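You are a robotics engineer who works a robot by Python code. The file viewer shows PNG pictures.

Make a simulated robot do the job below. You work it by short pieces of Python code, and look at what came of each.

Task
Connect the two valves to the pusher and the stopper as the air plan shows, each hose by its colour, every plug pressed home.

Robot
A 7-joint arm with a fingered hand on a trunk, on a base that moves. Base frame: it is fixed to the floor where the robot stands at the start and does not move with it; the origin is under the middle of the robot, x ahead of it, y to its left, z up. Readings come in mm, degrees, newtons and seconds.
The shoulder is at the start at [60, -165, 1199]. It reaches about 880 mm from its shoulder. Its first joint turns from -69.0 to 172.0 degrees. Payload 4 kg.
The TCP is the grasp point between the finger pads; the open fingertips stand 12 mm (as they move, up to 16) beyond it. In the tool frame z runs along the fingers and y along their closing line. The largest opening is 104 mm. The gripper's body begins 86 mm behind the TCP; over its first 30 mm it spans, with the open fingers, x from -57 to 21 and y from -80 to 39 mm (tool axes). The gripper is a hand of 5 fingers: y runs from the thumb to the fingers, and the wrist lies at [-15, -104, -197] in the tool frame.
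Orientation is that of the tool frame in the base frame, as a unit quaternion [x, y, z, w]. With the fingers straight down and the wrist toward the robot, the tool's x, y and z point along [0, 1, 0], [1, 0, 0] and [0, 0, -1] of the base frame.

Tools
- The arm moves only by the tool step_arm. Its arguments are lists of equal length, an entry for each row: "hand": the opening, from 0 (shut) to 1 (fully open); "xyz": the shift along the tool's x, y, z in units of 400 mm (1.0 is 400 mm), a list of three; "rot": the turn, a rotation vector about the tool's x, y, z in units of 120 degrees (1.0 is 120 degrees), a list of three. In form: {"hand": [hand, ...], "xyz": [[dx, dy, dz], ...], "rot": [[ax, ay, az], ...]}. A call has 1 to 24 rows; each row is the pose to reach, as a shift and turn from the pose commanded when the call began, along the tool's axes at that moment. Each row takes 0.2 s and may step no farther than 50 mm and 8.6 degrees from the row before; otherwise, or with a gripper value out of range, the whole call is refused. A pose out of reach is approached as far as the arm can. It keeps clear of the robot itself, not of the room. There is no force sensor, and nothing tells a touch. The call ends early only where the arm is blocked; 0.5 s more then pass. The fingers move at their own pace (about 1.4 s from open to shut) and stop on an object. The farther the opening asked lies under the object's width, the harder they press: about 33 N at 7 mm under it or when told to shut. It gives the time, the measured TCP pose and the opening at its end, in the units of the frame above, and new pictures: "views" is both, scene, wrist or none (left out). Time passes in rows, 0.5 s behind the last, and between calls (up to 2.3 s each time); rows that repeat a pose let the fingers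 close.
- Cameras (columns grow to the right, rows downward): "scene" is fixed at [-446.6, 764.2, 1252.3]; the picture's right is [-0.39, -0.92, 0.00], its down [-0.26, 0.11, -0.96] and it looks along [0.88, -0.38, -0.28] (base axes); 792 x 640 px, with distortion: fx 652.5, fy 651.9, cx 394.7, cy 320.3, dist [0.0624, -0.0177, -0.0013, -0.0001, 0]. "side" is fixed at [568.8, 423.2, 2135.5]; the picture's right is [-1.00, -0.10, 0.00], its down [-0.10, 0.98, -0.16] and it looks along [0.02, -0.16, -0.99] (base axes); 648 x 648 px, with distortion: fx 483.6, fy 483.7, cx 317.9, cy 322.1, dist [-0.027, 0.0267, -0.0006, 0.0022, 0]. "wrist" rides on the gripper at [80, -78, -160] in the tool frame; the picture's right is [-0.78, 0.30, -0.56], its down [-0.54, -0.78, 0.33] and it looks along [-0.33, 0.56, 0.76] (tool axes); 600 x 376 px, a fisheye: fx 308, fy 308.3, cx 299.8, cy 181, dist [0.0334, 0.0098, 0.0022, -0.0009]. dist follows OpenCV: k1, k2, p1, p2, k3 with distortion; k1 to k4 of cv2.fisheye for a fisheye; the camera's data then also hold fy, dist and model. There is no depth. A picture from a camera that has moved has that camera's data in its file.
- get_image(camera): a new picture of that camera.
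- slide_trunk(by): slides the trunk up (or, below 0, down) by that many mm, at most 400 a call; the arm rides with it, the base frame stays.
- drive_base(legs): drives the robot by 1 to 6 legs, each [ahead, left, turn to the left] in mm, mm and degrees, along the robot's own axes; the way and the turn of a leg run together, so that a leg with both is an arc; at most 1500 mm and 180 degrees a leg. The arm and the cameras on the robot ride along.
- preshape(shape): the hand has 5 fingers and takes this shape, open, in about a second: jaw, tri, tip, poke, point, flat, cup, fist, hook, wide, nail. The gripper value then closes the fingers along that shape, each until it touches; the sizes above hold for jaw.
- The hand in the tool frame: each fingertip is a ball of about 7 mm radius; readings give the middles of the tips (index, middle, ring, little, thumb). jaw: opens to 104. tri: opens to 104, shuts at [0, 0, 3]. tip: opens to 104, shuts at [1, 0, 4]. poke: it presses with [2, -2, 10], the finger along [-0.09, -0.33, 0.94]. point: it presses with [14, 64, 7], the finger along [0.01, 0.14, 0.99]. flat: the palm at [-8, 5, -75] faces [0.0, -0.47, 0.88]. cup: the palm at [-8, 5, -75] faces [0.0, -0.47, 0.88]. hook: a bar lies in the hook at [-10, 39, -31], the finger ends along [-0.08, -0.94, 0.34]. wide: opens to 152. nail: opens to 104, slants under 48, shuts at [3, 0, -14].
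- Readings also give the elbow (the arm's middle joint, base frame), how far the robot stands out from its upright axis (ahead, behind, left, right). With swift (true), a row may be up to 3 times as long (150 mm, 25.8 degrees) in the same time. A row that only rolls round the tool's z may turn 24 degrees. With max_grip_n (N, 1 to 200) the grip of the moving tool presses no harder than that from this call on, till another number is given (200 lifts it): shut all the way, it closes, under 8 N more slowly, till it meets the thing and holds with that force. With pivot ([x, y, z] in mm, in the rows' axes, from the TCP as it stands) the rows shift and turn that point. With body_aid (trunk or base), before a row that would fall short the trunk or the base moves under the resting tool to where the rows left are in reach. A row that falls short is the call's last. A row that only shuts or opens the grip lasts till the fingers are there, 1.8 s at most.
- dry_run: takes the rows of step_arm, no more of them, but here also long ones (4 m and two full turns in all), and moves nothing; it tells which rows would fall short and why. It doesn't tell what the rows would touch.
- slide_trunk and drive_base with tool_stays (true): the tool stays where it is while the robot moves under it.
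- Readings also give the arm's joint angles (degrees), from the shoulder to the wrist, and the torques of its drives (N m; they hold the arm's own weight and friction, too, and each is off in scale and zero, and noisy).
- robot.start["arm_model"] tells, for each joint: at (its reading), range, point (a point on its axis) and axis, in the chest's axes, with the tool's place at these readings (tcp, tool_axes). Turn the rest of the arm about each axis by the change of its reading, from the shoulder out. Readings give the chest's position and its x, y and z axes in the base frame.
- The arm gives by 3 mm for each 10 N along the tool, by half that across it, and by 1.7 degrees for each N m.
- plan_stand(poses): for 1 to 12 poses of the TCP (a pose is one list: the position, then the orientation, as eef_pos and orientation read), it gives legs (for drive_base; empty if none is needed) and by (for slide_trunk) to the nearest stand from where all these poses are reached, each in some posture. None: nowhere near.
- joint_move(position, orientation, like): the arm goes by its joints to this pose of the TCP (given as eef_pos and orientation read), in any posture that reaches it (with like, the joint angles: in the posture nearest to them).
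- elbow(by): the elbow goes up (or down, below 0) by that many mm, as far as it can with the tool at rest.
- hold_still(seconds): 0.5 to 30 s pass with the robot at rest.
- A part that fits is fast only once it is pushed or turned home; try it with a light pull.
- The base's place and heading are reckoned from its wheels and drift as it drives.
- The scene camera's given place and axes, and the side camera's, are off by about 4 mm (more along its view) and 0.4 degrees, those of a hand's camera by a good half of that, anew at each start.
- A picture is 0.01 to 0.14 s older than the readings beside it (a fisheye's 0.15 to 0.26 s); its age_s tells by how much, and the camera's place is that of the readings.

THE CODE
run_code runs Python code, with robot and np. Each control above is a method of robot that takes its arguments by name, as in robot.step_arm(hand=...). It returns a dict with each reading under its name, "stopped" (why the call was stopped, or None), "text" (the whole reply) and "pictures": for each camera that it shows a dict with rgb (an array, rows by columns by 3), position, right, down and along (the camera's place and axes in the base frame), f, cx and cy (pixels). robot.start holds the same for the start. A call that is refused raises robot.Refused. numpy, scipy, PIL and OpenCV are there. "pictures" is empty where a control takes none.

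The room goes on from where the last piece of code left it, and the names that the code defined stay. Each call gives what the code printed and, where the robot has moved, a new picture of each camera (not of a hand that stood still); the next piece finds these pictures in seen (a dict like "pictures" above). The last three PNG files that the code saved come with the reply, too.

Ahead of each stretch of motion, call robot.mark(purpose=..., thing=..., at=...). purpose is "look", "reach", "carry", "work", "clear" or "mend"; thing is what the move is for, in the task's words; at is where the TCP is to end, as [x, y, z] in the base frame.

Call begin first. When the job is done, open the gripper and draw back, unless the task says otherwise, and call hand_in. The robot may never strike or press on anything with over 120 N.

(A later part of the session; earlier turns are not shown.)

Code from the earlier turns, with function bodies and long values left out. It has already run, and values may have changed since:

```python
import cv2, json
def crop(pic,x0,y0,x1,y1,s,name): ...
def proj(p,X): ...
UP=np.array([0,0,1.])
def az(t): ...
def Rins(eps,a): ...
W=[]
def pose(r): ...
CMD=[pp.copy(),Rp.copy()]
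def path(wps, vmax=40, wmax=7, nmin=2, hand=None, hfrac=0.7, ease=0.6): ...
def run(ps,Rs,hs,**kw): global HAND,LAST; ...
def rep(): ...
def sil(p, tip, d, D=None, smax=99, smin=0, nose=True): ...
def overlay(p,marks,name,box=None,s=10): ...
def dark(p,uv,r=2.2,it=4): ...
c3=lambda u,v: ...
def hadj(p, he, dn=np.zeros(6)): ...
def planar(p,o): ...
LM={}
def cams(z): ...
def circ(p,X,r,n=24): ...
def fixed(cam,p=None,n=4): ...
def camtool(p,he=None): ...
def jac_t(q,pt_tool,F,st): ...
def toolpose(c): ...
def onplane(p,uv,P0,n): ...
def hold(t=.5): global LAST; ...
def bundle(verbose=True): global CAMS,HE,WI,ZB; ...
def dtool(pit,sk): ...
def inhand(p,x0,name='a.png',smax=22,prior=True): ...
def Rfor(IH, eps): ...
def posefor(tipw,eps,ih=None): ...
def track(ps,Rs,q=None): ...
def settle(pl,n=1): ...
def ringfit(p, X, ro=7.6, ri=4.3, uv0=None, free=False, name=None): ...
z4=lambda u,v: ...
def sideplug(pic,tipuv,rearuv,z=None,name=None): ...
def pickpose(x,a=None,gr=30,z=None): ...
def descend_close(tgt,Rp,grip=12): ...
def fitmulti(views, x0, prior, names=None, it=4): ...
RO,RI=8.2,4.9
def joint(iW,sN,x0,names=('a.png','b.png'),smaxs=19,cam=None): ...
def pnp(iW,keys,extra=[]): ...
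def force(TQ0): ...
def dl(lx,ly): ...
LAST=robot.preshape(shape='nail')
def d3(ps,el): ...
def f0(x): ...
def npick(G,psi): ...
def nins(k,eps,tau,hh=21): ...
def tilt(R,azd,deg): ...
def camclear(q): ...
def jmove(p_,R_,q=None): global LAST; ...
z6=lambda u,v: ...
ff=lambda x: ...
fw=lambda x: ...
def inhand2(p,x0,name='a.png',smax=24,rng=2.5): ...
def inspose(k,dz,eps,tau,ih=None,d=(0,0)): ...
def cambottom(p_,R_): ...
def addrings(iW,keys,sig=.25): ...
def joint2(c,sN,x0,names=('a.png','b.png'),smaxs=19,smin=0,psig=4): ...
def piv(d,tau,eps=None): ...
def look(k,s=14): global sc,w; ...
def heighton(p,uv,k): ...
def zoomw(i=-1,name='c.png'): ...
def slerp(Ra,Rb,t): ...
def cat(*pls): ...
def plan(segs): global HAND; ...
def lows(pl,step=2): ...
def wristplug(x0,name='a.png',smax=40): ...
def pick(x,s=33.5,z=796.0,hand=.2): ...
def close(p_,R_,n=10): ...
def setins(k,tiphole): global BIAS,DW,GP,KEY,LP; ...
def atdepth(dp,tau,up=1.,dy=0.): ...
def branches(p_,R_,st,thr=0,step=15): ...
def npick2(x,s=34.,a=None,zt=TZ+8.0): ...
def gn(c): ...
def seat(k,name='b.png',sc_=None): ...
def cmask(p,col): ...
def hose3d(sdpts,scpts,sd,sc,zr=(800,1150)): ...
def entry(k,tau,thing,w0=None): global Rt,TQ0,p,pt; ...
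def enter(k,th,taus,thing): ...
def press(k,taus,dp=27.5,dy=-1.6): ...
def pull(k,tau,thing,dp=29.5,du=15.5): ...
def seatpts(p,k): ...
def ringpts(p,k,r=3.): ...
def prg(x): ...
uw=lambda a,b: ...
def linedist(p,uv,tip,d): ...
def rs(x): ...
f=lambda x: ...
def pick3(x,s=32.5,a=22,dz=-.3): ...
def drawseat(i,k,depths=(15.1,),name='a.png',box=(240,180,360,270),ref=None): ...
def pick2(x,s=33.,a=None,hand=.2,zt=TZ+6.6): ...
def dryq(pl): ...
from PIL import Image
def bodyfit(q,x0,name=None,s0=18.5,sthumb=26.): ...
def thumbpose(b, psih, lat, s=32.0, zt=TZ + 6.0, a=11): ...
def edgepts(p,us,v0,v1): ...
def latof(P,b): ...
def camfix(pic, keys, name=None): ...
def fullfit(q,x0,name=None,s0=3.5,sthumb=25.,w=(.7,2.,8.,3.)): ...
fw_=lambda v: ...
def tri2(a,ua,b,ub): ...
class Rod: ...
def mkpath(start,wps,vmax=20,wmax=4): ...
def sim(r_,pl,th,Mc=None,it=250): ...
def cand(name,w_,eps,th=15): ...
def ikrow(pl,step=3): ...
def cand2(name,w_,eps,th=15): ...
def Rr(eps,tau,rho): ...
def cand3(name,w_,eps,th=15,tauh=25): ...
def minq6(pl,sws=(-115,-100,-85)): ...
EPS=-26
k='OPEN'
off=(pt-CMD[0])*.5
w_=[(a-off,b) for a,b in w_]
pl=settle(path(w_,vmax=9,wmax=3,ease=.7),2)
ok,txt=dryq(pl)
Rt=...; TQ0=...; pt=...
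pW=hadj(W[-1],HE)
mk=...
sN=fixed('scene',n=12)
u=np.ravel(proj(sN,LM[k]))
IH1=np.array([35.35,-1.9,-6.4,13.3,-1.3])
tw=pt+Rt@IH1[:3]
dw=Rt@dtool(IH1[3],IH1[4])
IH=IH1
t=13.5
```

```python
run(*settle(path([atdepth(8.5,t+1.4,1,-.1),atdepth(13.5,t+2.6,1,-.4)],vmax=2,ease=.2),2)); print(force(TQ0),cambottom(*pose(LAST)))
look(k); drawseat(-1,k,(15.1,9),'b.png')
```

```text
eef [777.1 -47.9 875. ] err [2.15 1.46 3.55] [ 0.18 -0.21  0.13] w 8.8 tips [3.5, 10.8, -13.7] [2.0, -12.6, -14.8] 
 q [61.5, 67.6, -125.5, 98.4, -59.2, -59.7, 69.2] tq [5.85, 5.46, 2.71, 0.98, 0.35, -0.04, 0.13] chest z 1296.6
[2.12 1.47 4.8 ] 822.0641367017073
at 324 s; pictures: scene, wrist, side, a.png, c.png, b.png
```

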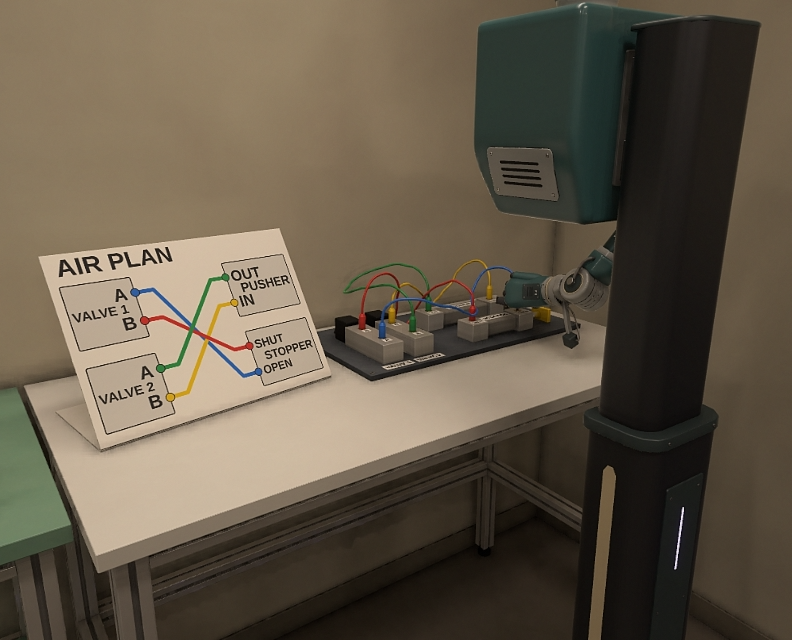

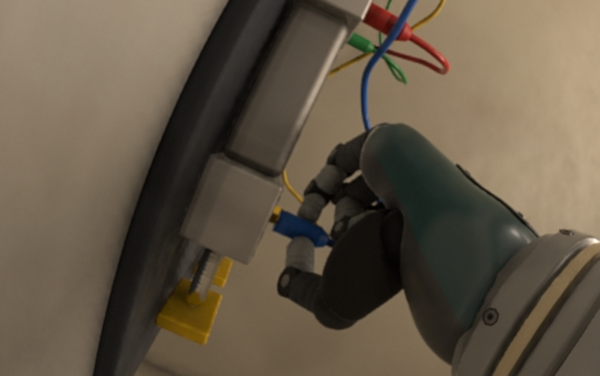

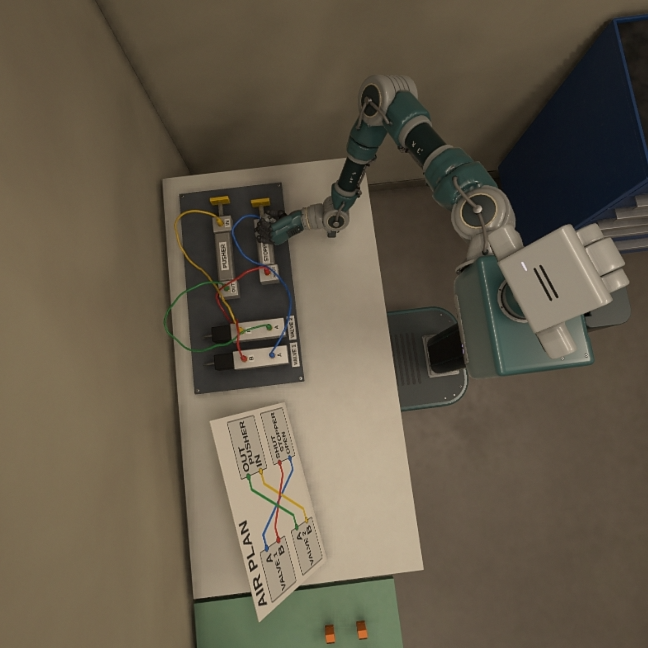

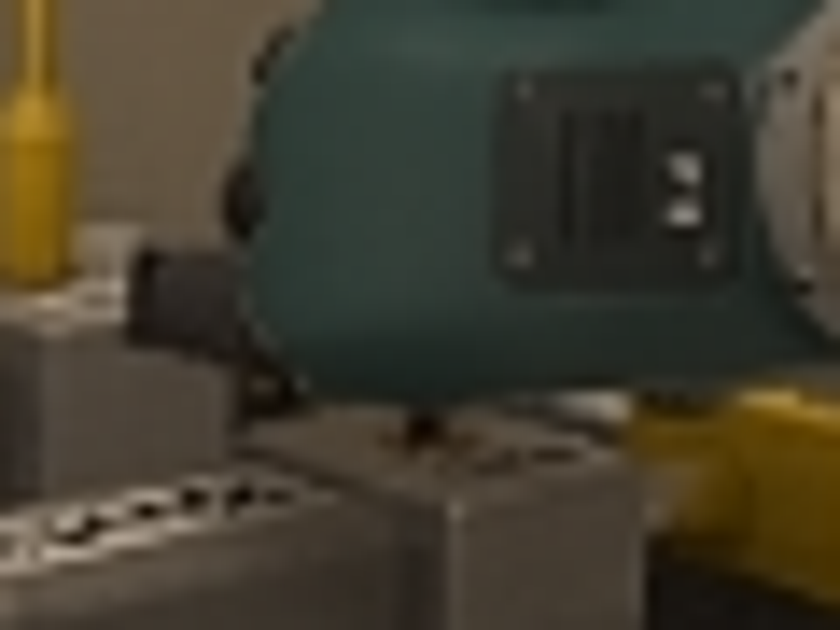

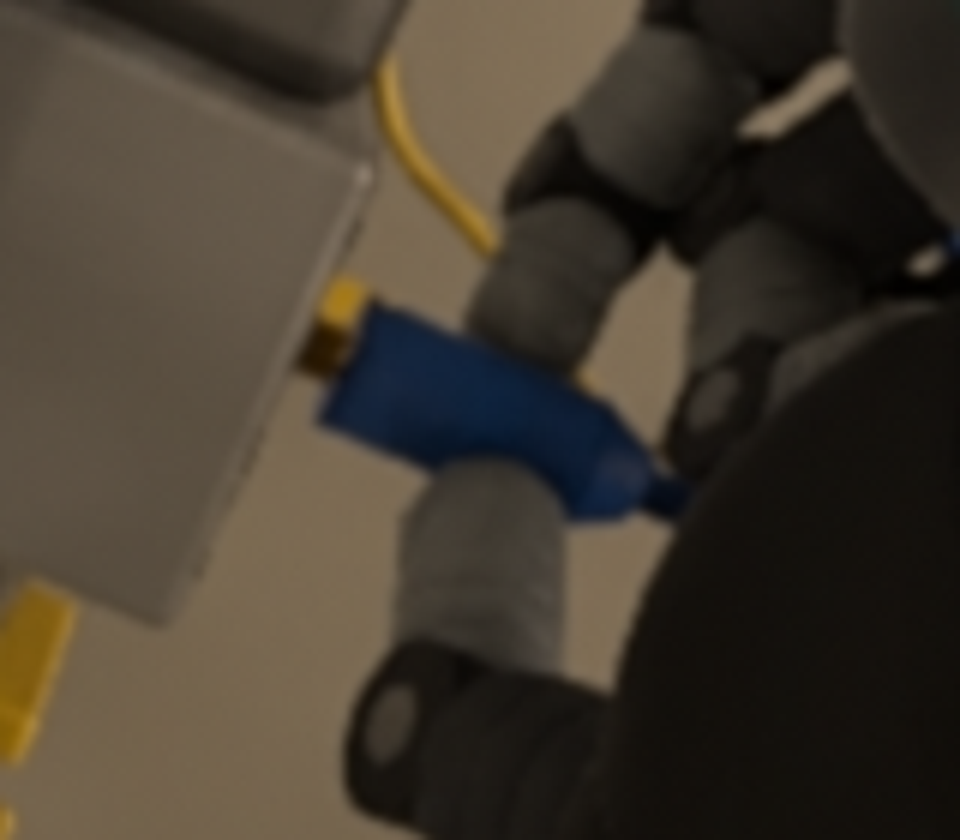

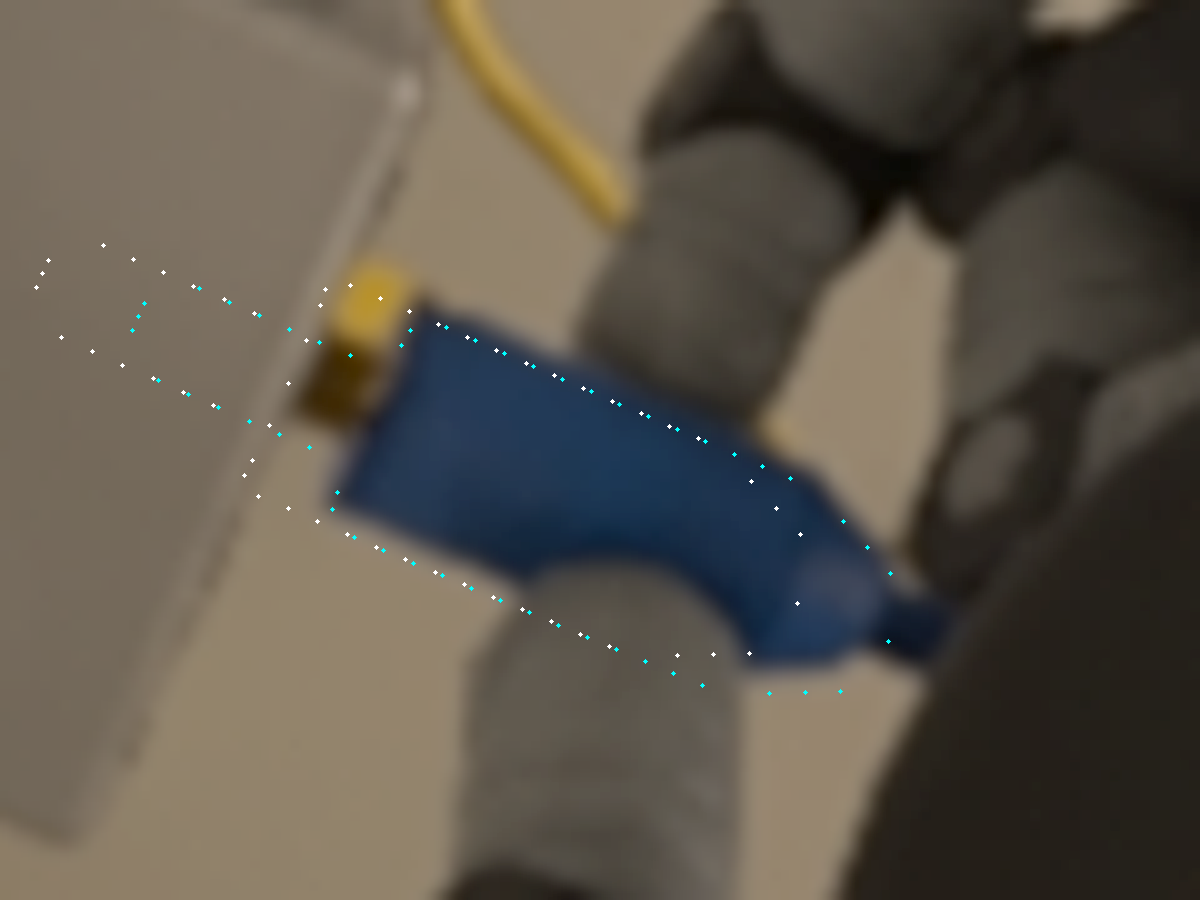

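```python
press(k,(t+3.2,t+5.5),dp=27.5,dy=-1.0); drawseat(-1,k,(15.1,11),'b.png'); crop(W[-1],220,160,380,300,6,'c.png')
```

```text
[np.float64(819.7), np.float64(814.7)]
eef [775.8 -50.  864.9] err [1.27 0.05 8.18] [ 0.2  -0.34 -0.06] w 8.9 tips [3.5, 10.8, -13.7] [0.4, -11.4, -16.7] 
 q [61.2, 67.4, -125.1, 97.2, -58.6, -57.0, 71.4] tq [0.99, 5.71, -1.61, 0.02, 1.62, 1.9, 0.38] chest z 1296.7
[ 2.12  3.2  15.81] 821.6127294186502
at 326 s; pictures: scene, wrist, side, a.png, b.png, c.png
```

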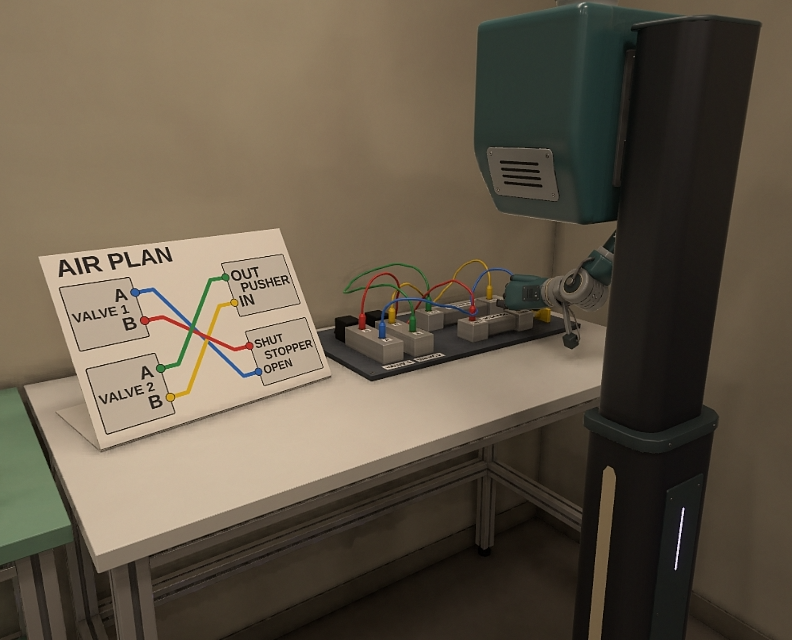

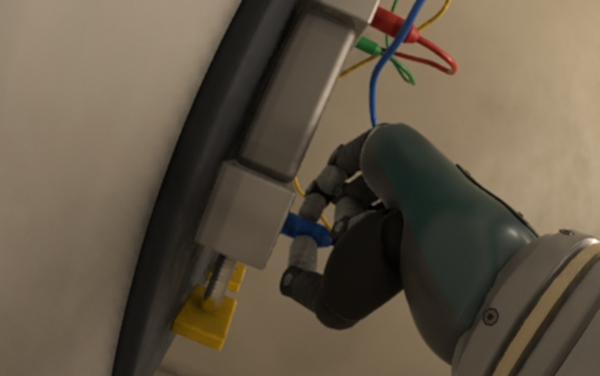

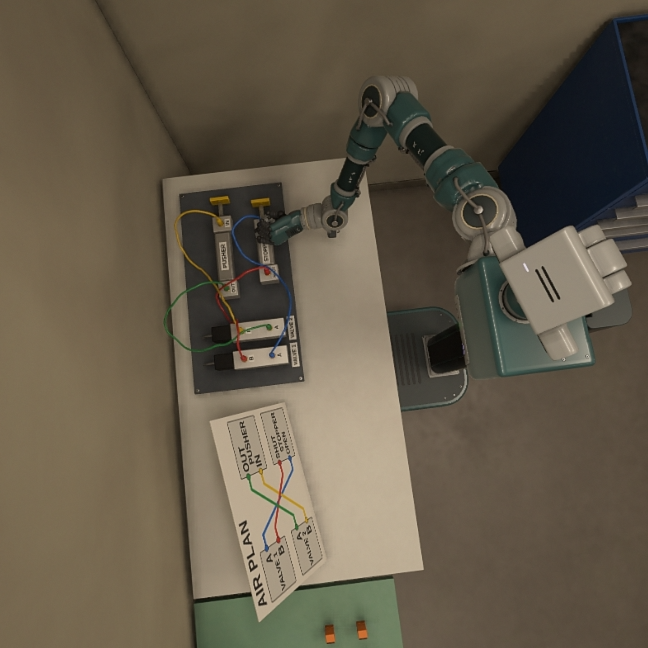

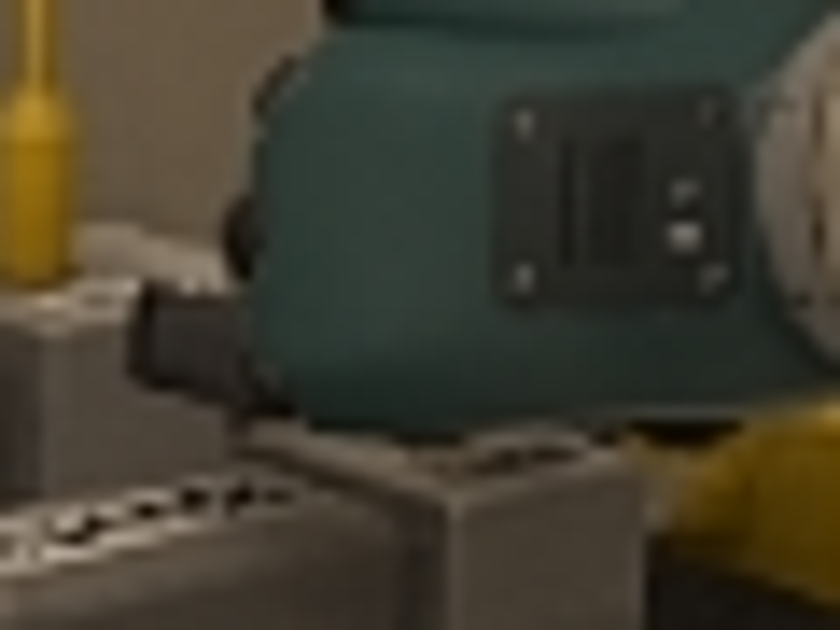

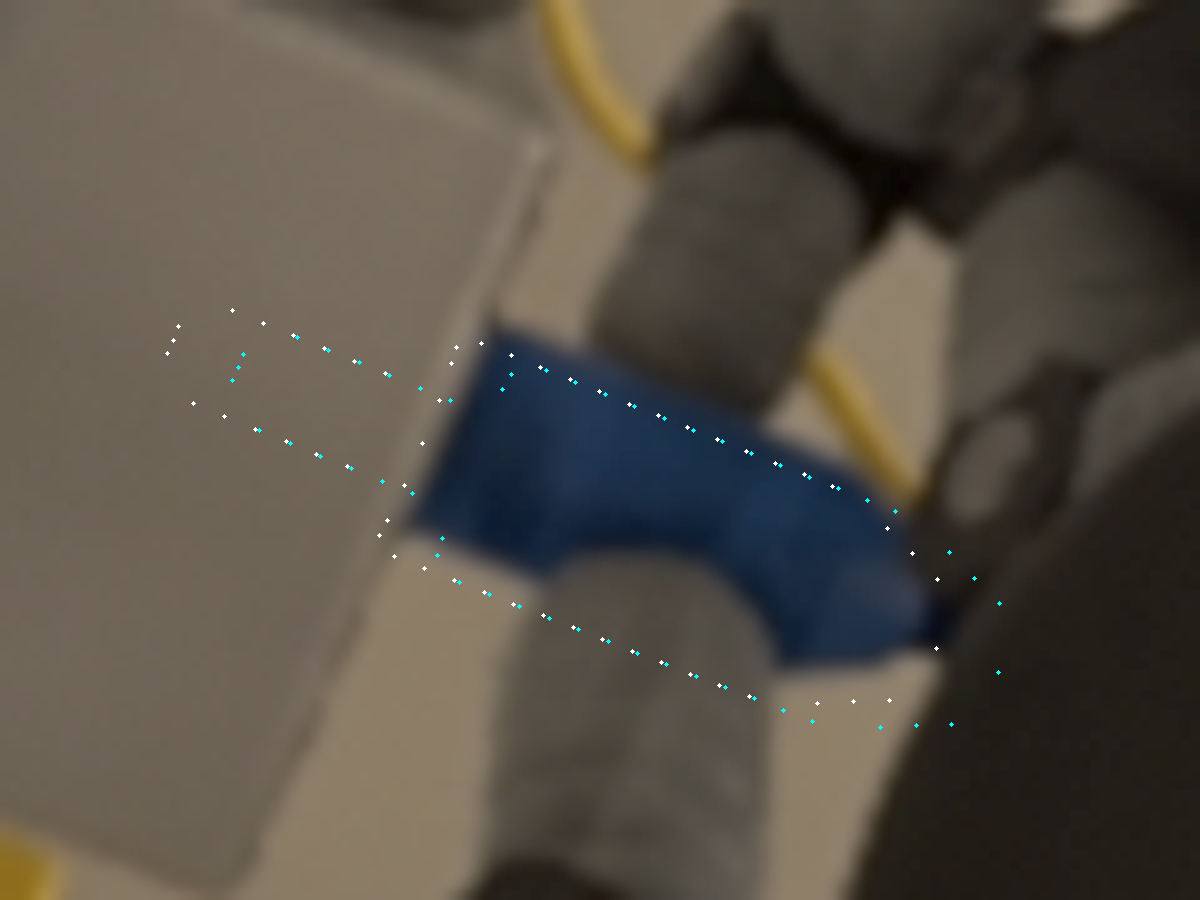

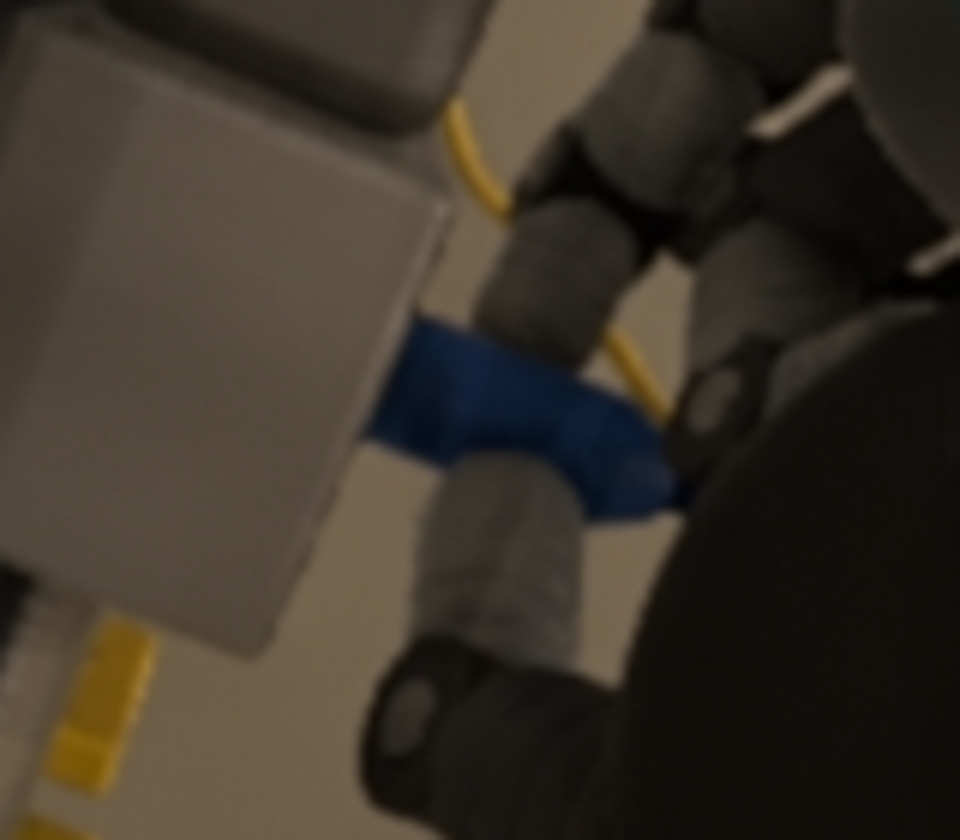

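```python
tau=t+5
run(*settle(path([atdepth(13.4,tau,1,-.3)],vmax=4,ease=.5),2),max_grip_n=19); print(force(TQ0)); look(k); drawseat(-1,k,(15.1,11),'b.png')
```

```text
eef [775.3 -48.2 869.4] err [ 0.36  1.05 -1.55] [0.05 0.2  0.09] w 7.6 tips [3.5, 10.8, -13.7] [3.9, -12.6, -16.8] 
 q [61.6, 68.4, -124.8, 98.9, -58.2, -56.9, 69.6] tq [11.07, 7.45, 6.54, 1.9, -0.99, -1.99, -0.05] chest z 1296.3
[ 3.98  0.84 -7.36]
at 327 s; pictures: scene, wrist, side, a.png, c.png, b.png
```

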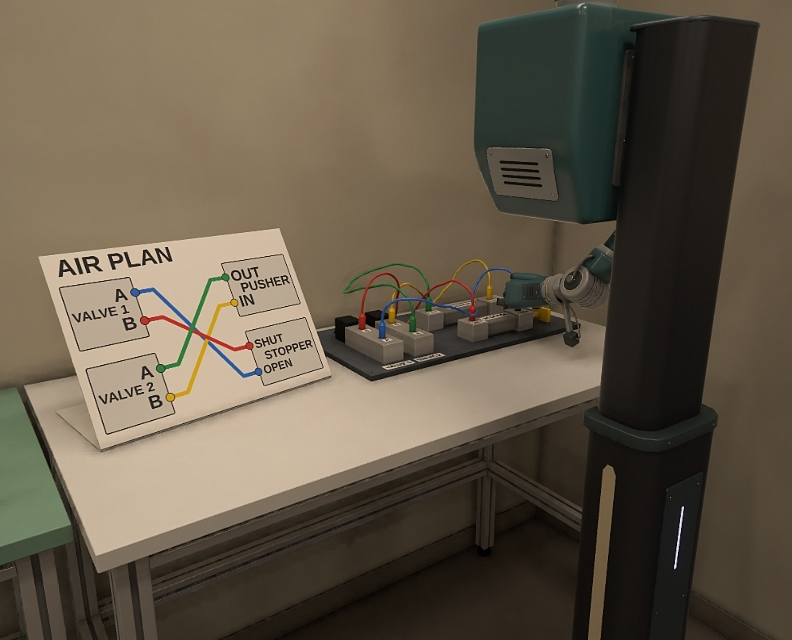

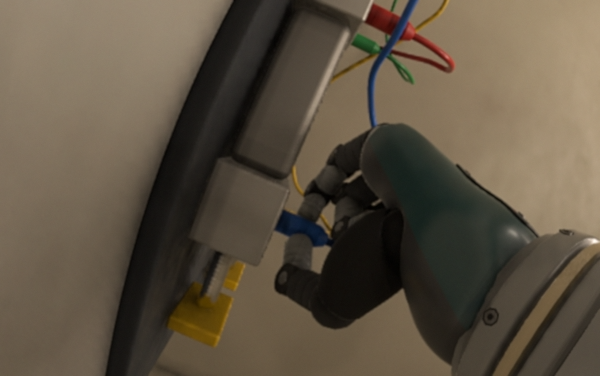

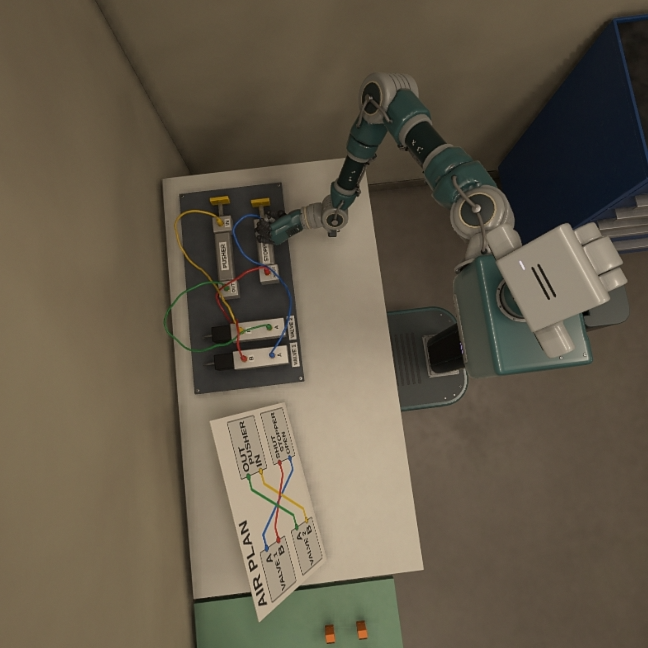

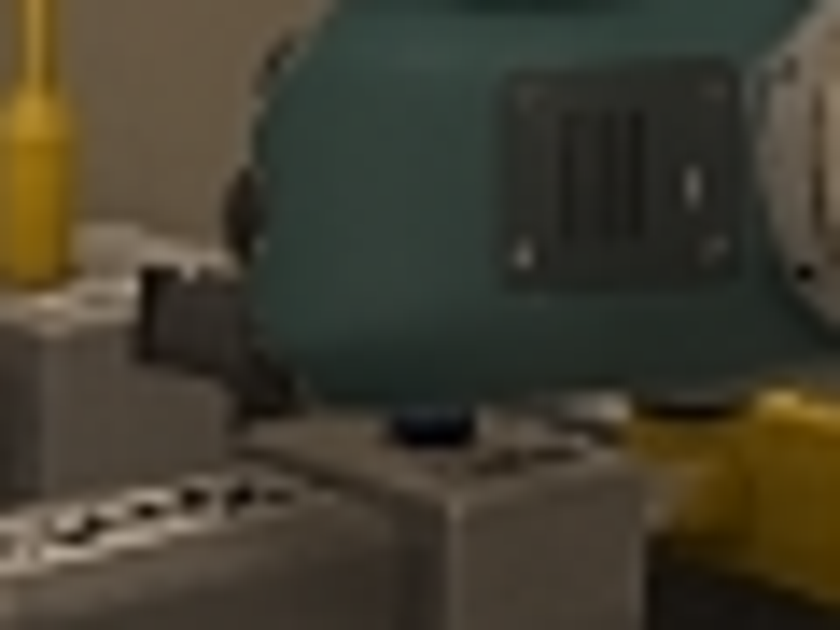

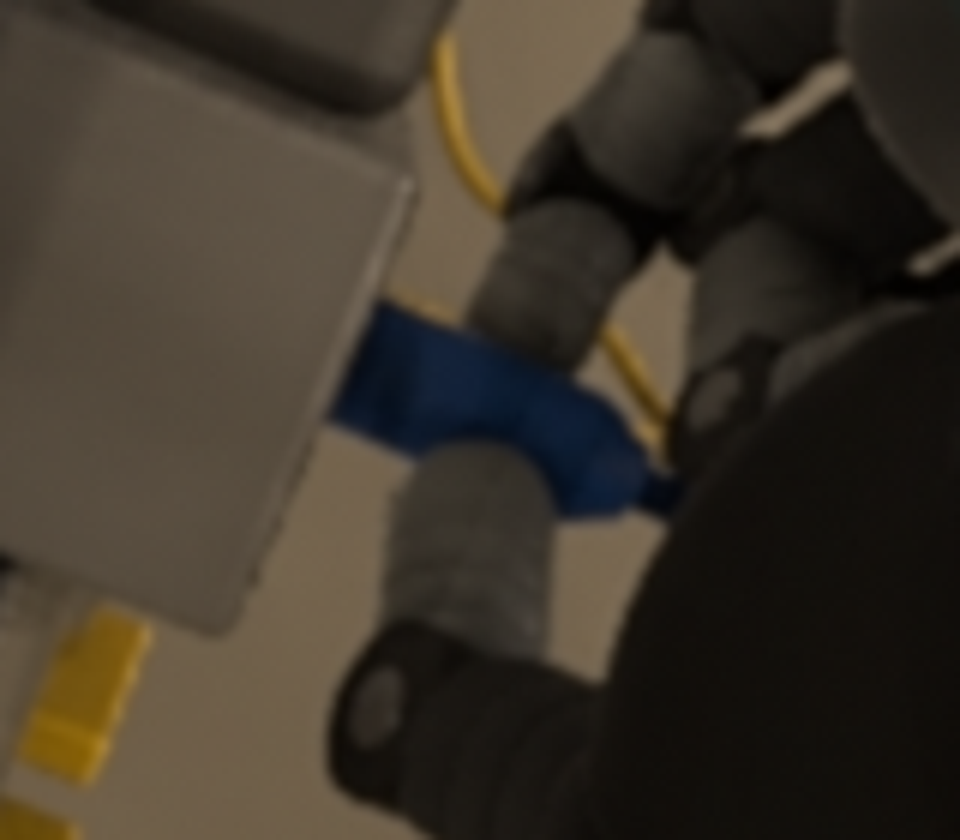

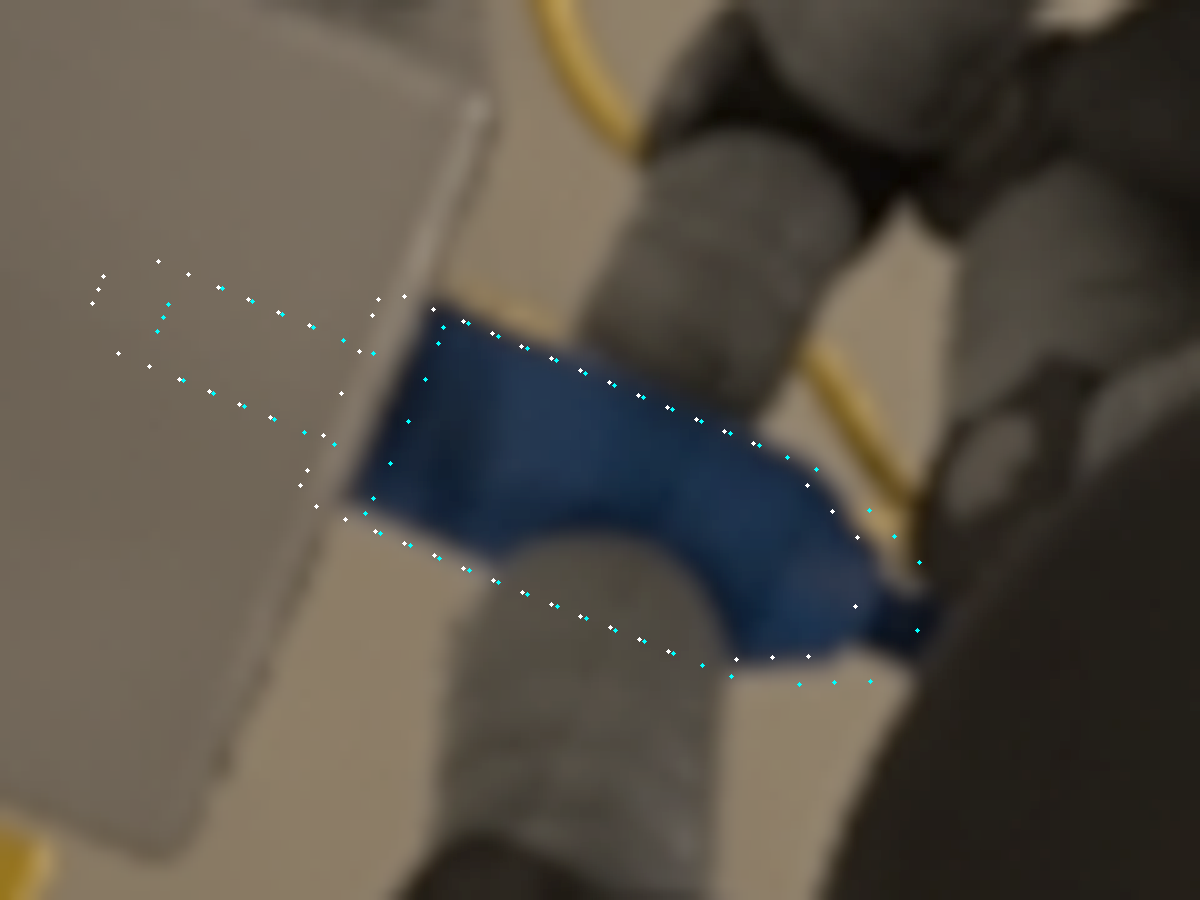

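```python
p0=CMD[0]+[0,0,-1.5]; R0=CMD[1].copy(); e=az(EPS); p1=p0-45*e+[0,0,24]; R1=Rins(EPS,24); p2=np.array([630,-45,985.]); R2=Rins(-30,34)
pl=plan([([(p0,R0)],dict(nmin=2,hand=.22,hfrac=.5)),([(p1,R1)],dict(vmax=20,ease=.3)),([(np.array([690,-28,932.]),Rins(-28,29)),(p2,R2)],dict(vmax=24,ease=.4,hand=1.,hfrac=1.))])
n0=len(pl[0])-7; hs=pl[2].copy(); print(hs.round(2)); pl=settle(pl,2); ok,txt=dryq(pl); print(len(pl[0]),ok); lows(pl,2)
if ok:
    robot.mark(purpose='clear',thing='blue plug in stopper OPEN',at=p2.round().tolist())
    run(*pl)
    sC=fixed('scene',n=10); tiles=[]
    for k_ in ['V1A','OPEN','V1B','SHUT','V2A','OUT','V2B','IN']:
        u=np.ravel(proj(sC,LM[k_]+UP*15)).astype(int); box=(u[0]-10,u[1]-15,u[0]+11,u[1]+14)
        overlay(sC,[(proj(sC,np.array([s_[0] for s_ in sil(sC,LM[k_]-UP*15.1,-UP,smin=15,nose=False)])),(255,255,255))],'a.png',box=box,s=14)
        im=np.array(Image.open('a.png')); cv2.putText(im,k_,(6,26),0,.9,(255,255,255),2); tiles.append(im)
    Image.fromarray(np.vstack([np.hstack(tiles[:4]),np.hstack(tiles[4:])])).save('a.png')
    crop(sC,30,210,600,460,2.2,'b.png'); sS=fixed('side',n=6); crop(sS,155,170,320,410,4,'c.png')
```

```text
[0.22 0.22 0.22 0.22 0.22 0.35 0.48 0.61 0.74 0.87 1.  ]
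13 True
tcp [775. -49. 870.] low [758.  31. 862.] cam [582. -42. 845.] 826
tcp [762. -43. 877.] low [687. -82. 870.] cam [568. -35. 857.] 839
tcp [734. -30. 893.] low [659. -68. 890.] cam [540. -21. 885.] 869
tcp [702. -28. 921.] low [625. -65. 921.] cam [507. -15. 925.] 909
tcp [661. -33. 957.] low [644. -52. 957.] cam [467. -15. 972.] 957
tcp [630. -45. 985.] low [612. -64. 985.] cam [ 437.  -24. 1008.] 993
tcp [630. -45. 985.] low [612. -64. 985.] cam [ 437.  -24. 1008.] 993
eef [630.  -46.5 985.4] err [ 0.  -1.5  0.4] [-0.03 -0.2   0.08] w 99.8 tips [1.5, 53.6, 4.8] [-0.4, -59.1, 2.9] 
 q [65.6, 102.3, -119.4, 138.6, -41.6, -42.7, 48.0] tq [2.48, 4.73, 4.77, 3.39, -0.53, -0.56, 0.02] chest z 1296.3
at 331 s; pictures: scene, wrist, side, a.png, b.png, c.png
```

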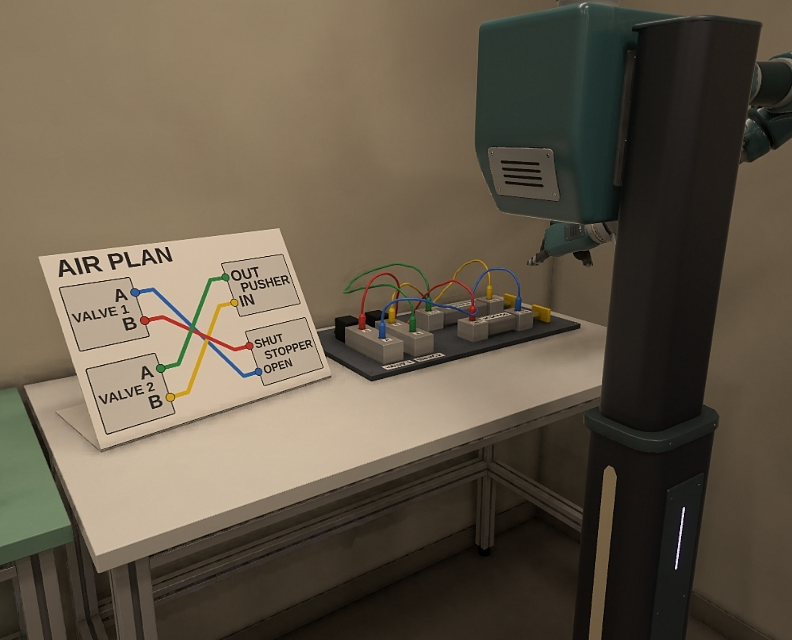

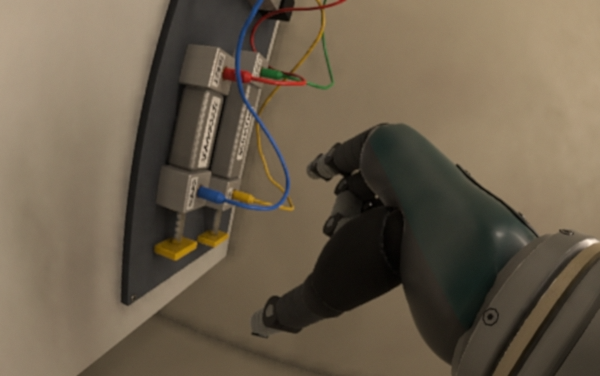

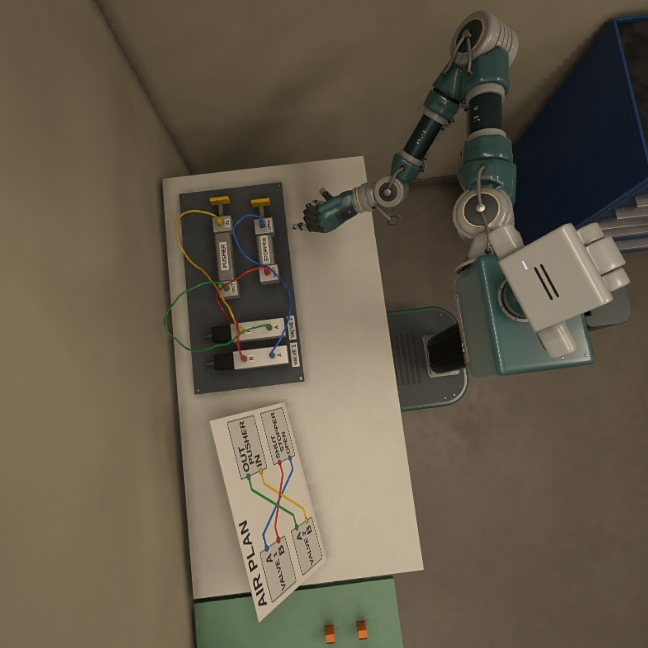

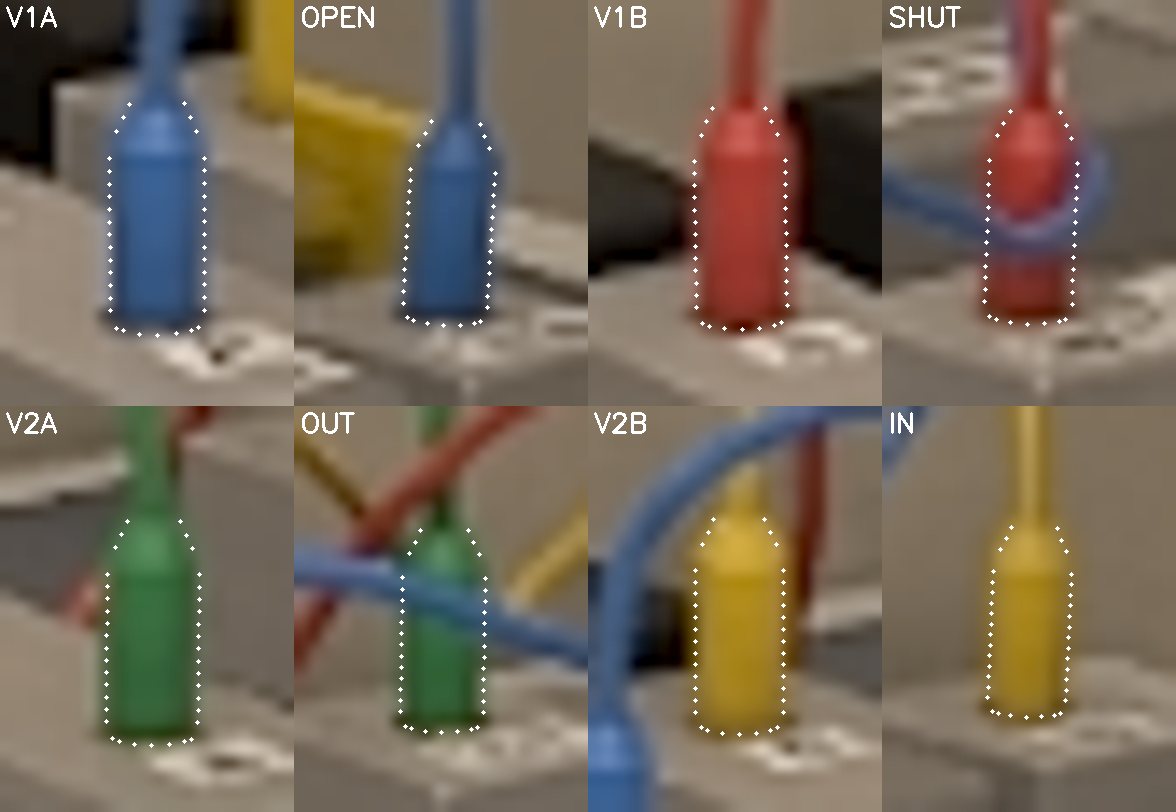

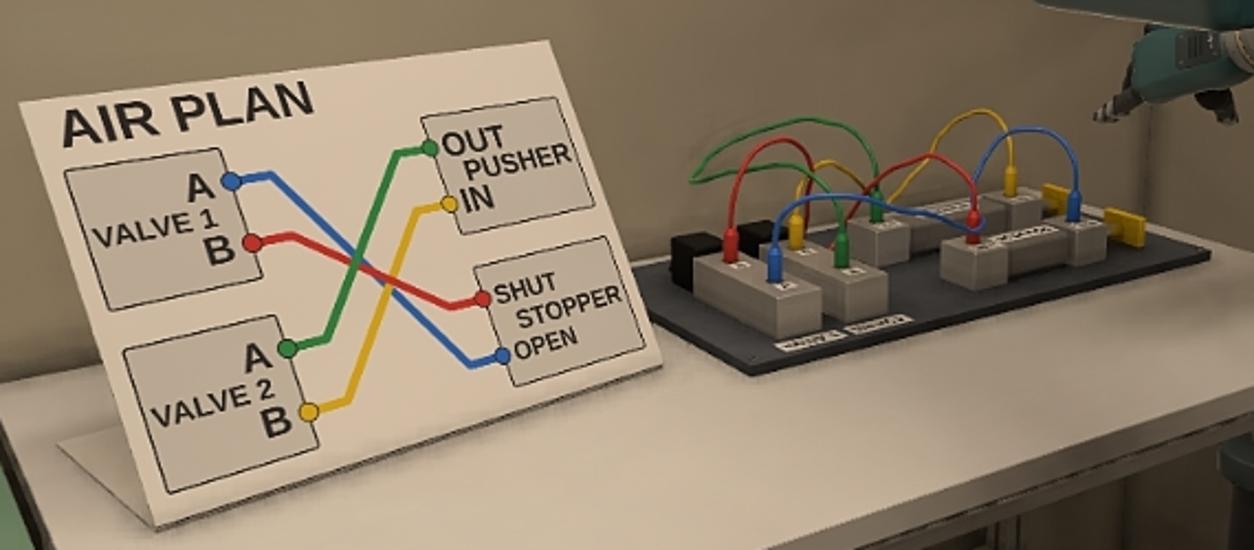

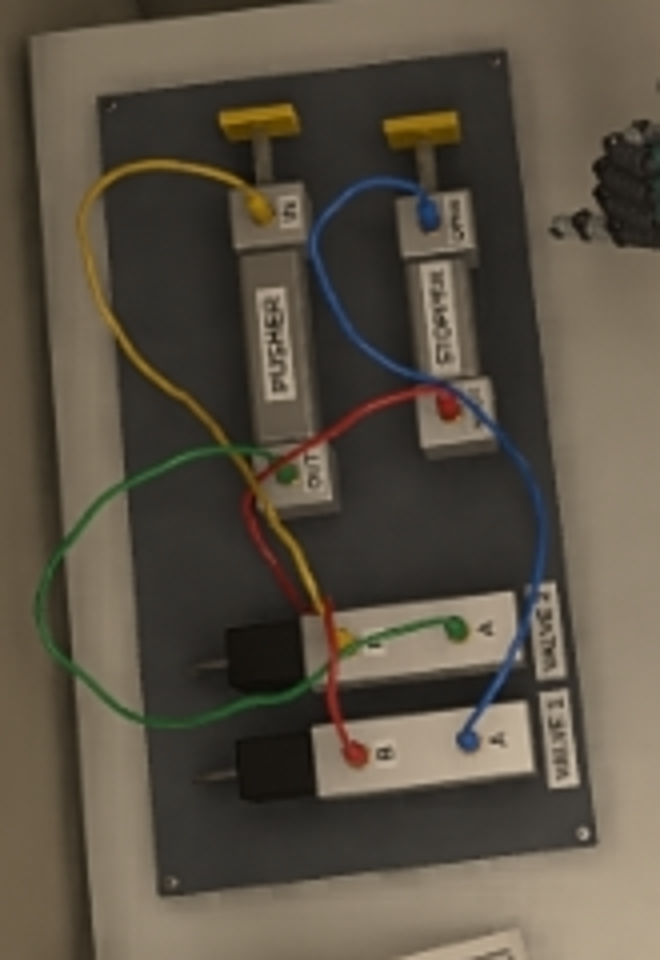

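Request:
hand_in()

```text
Handed in.
```

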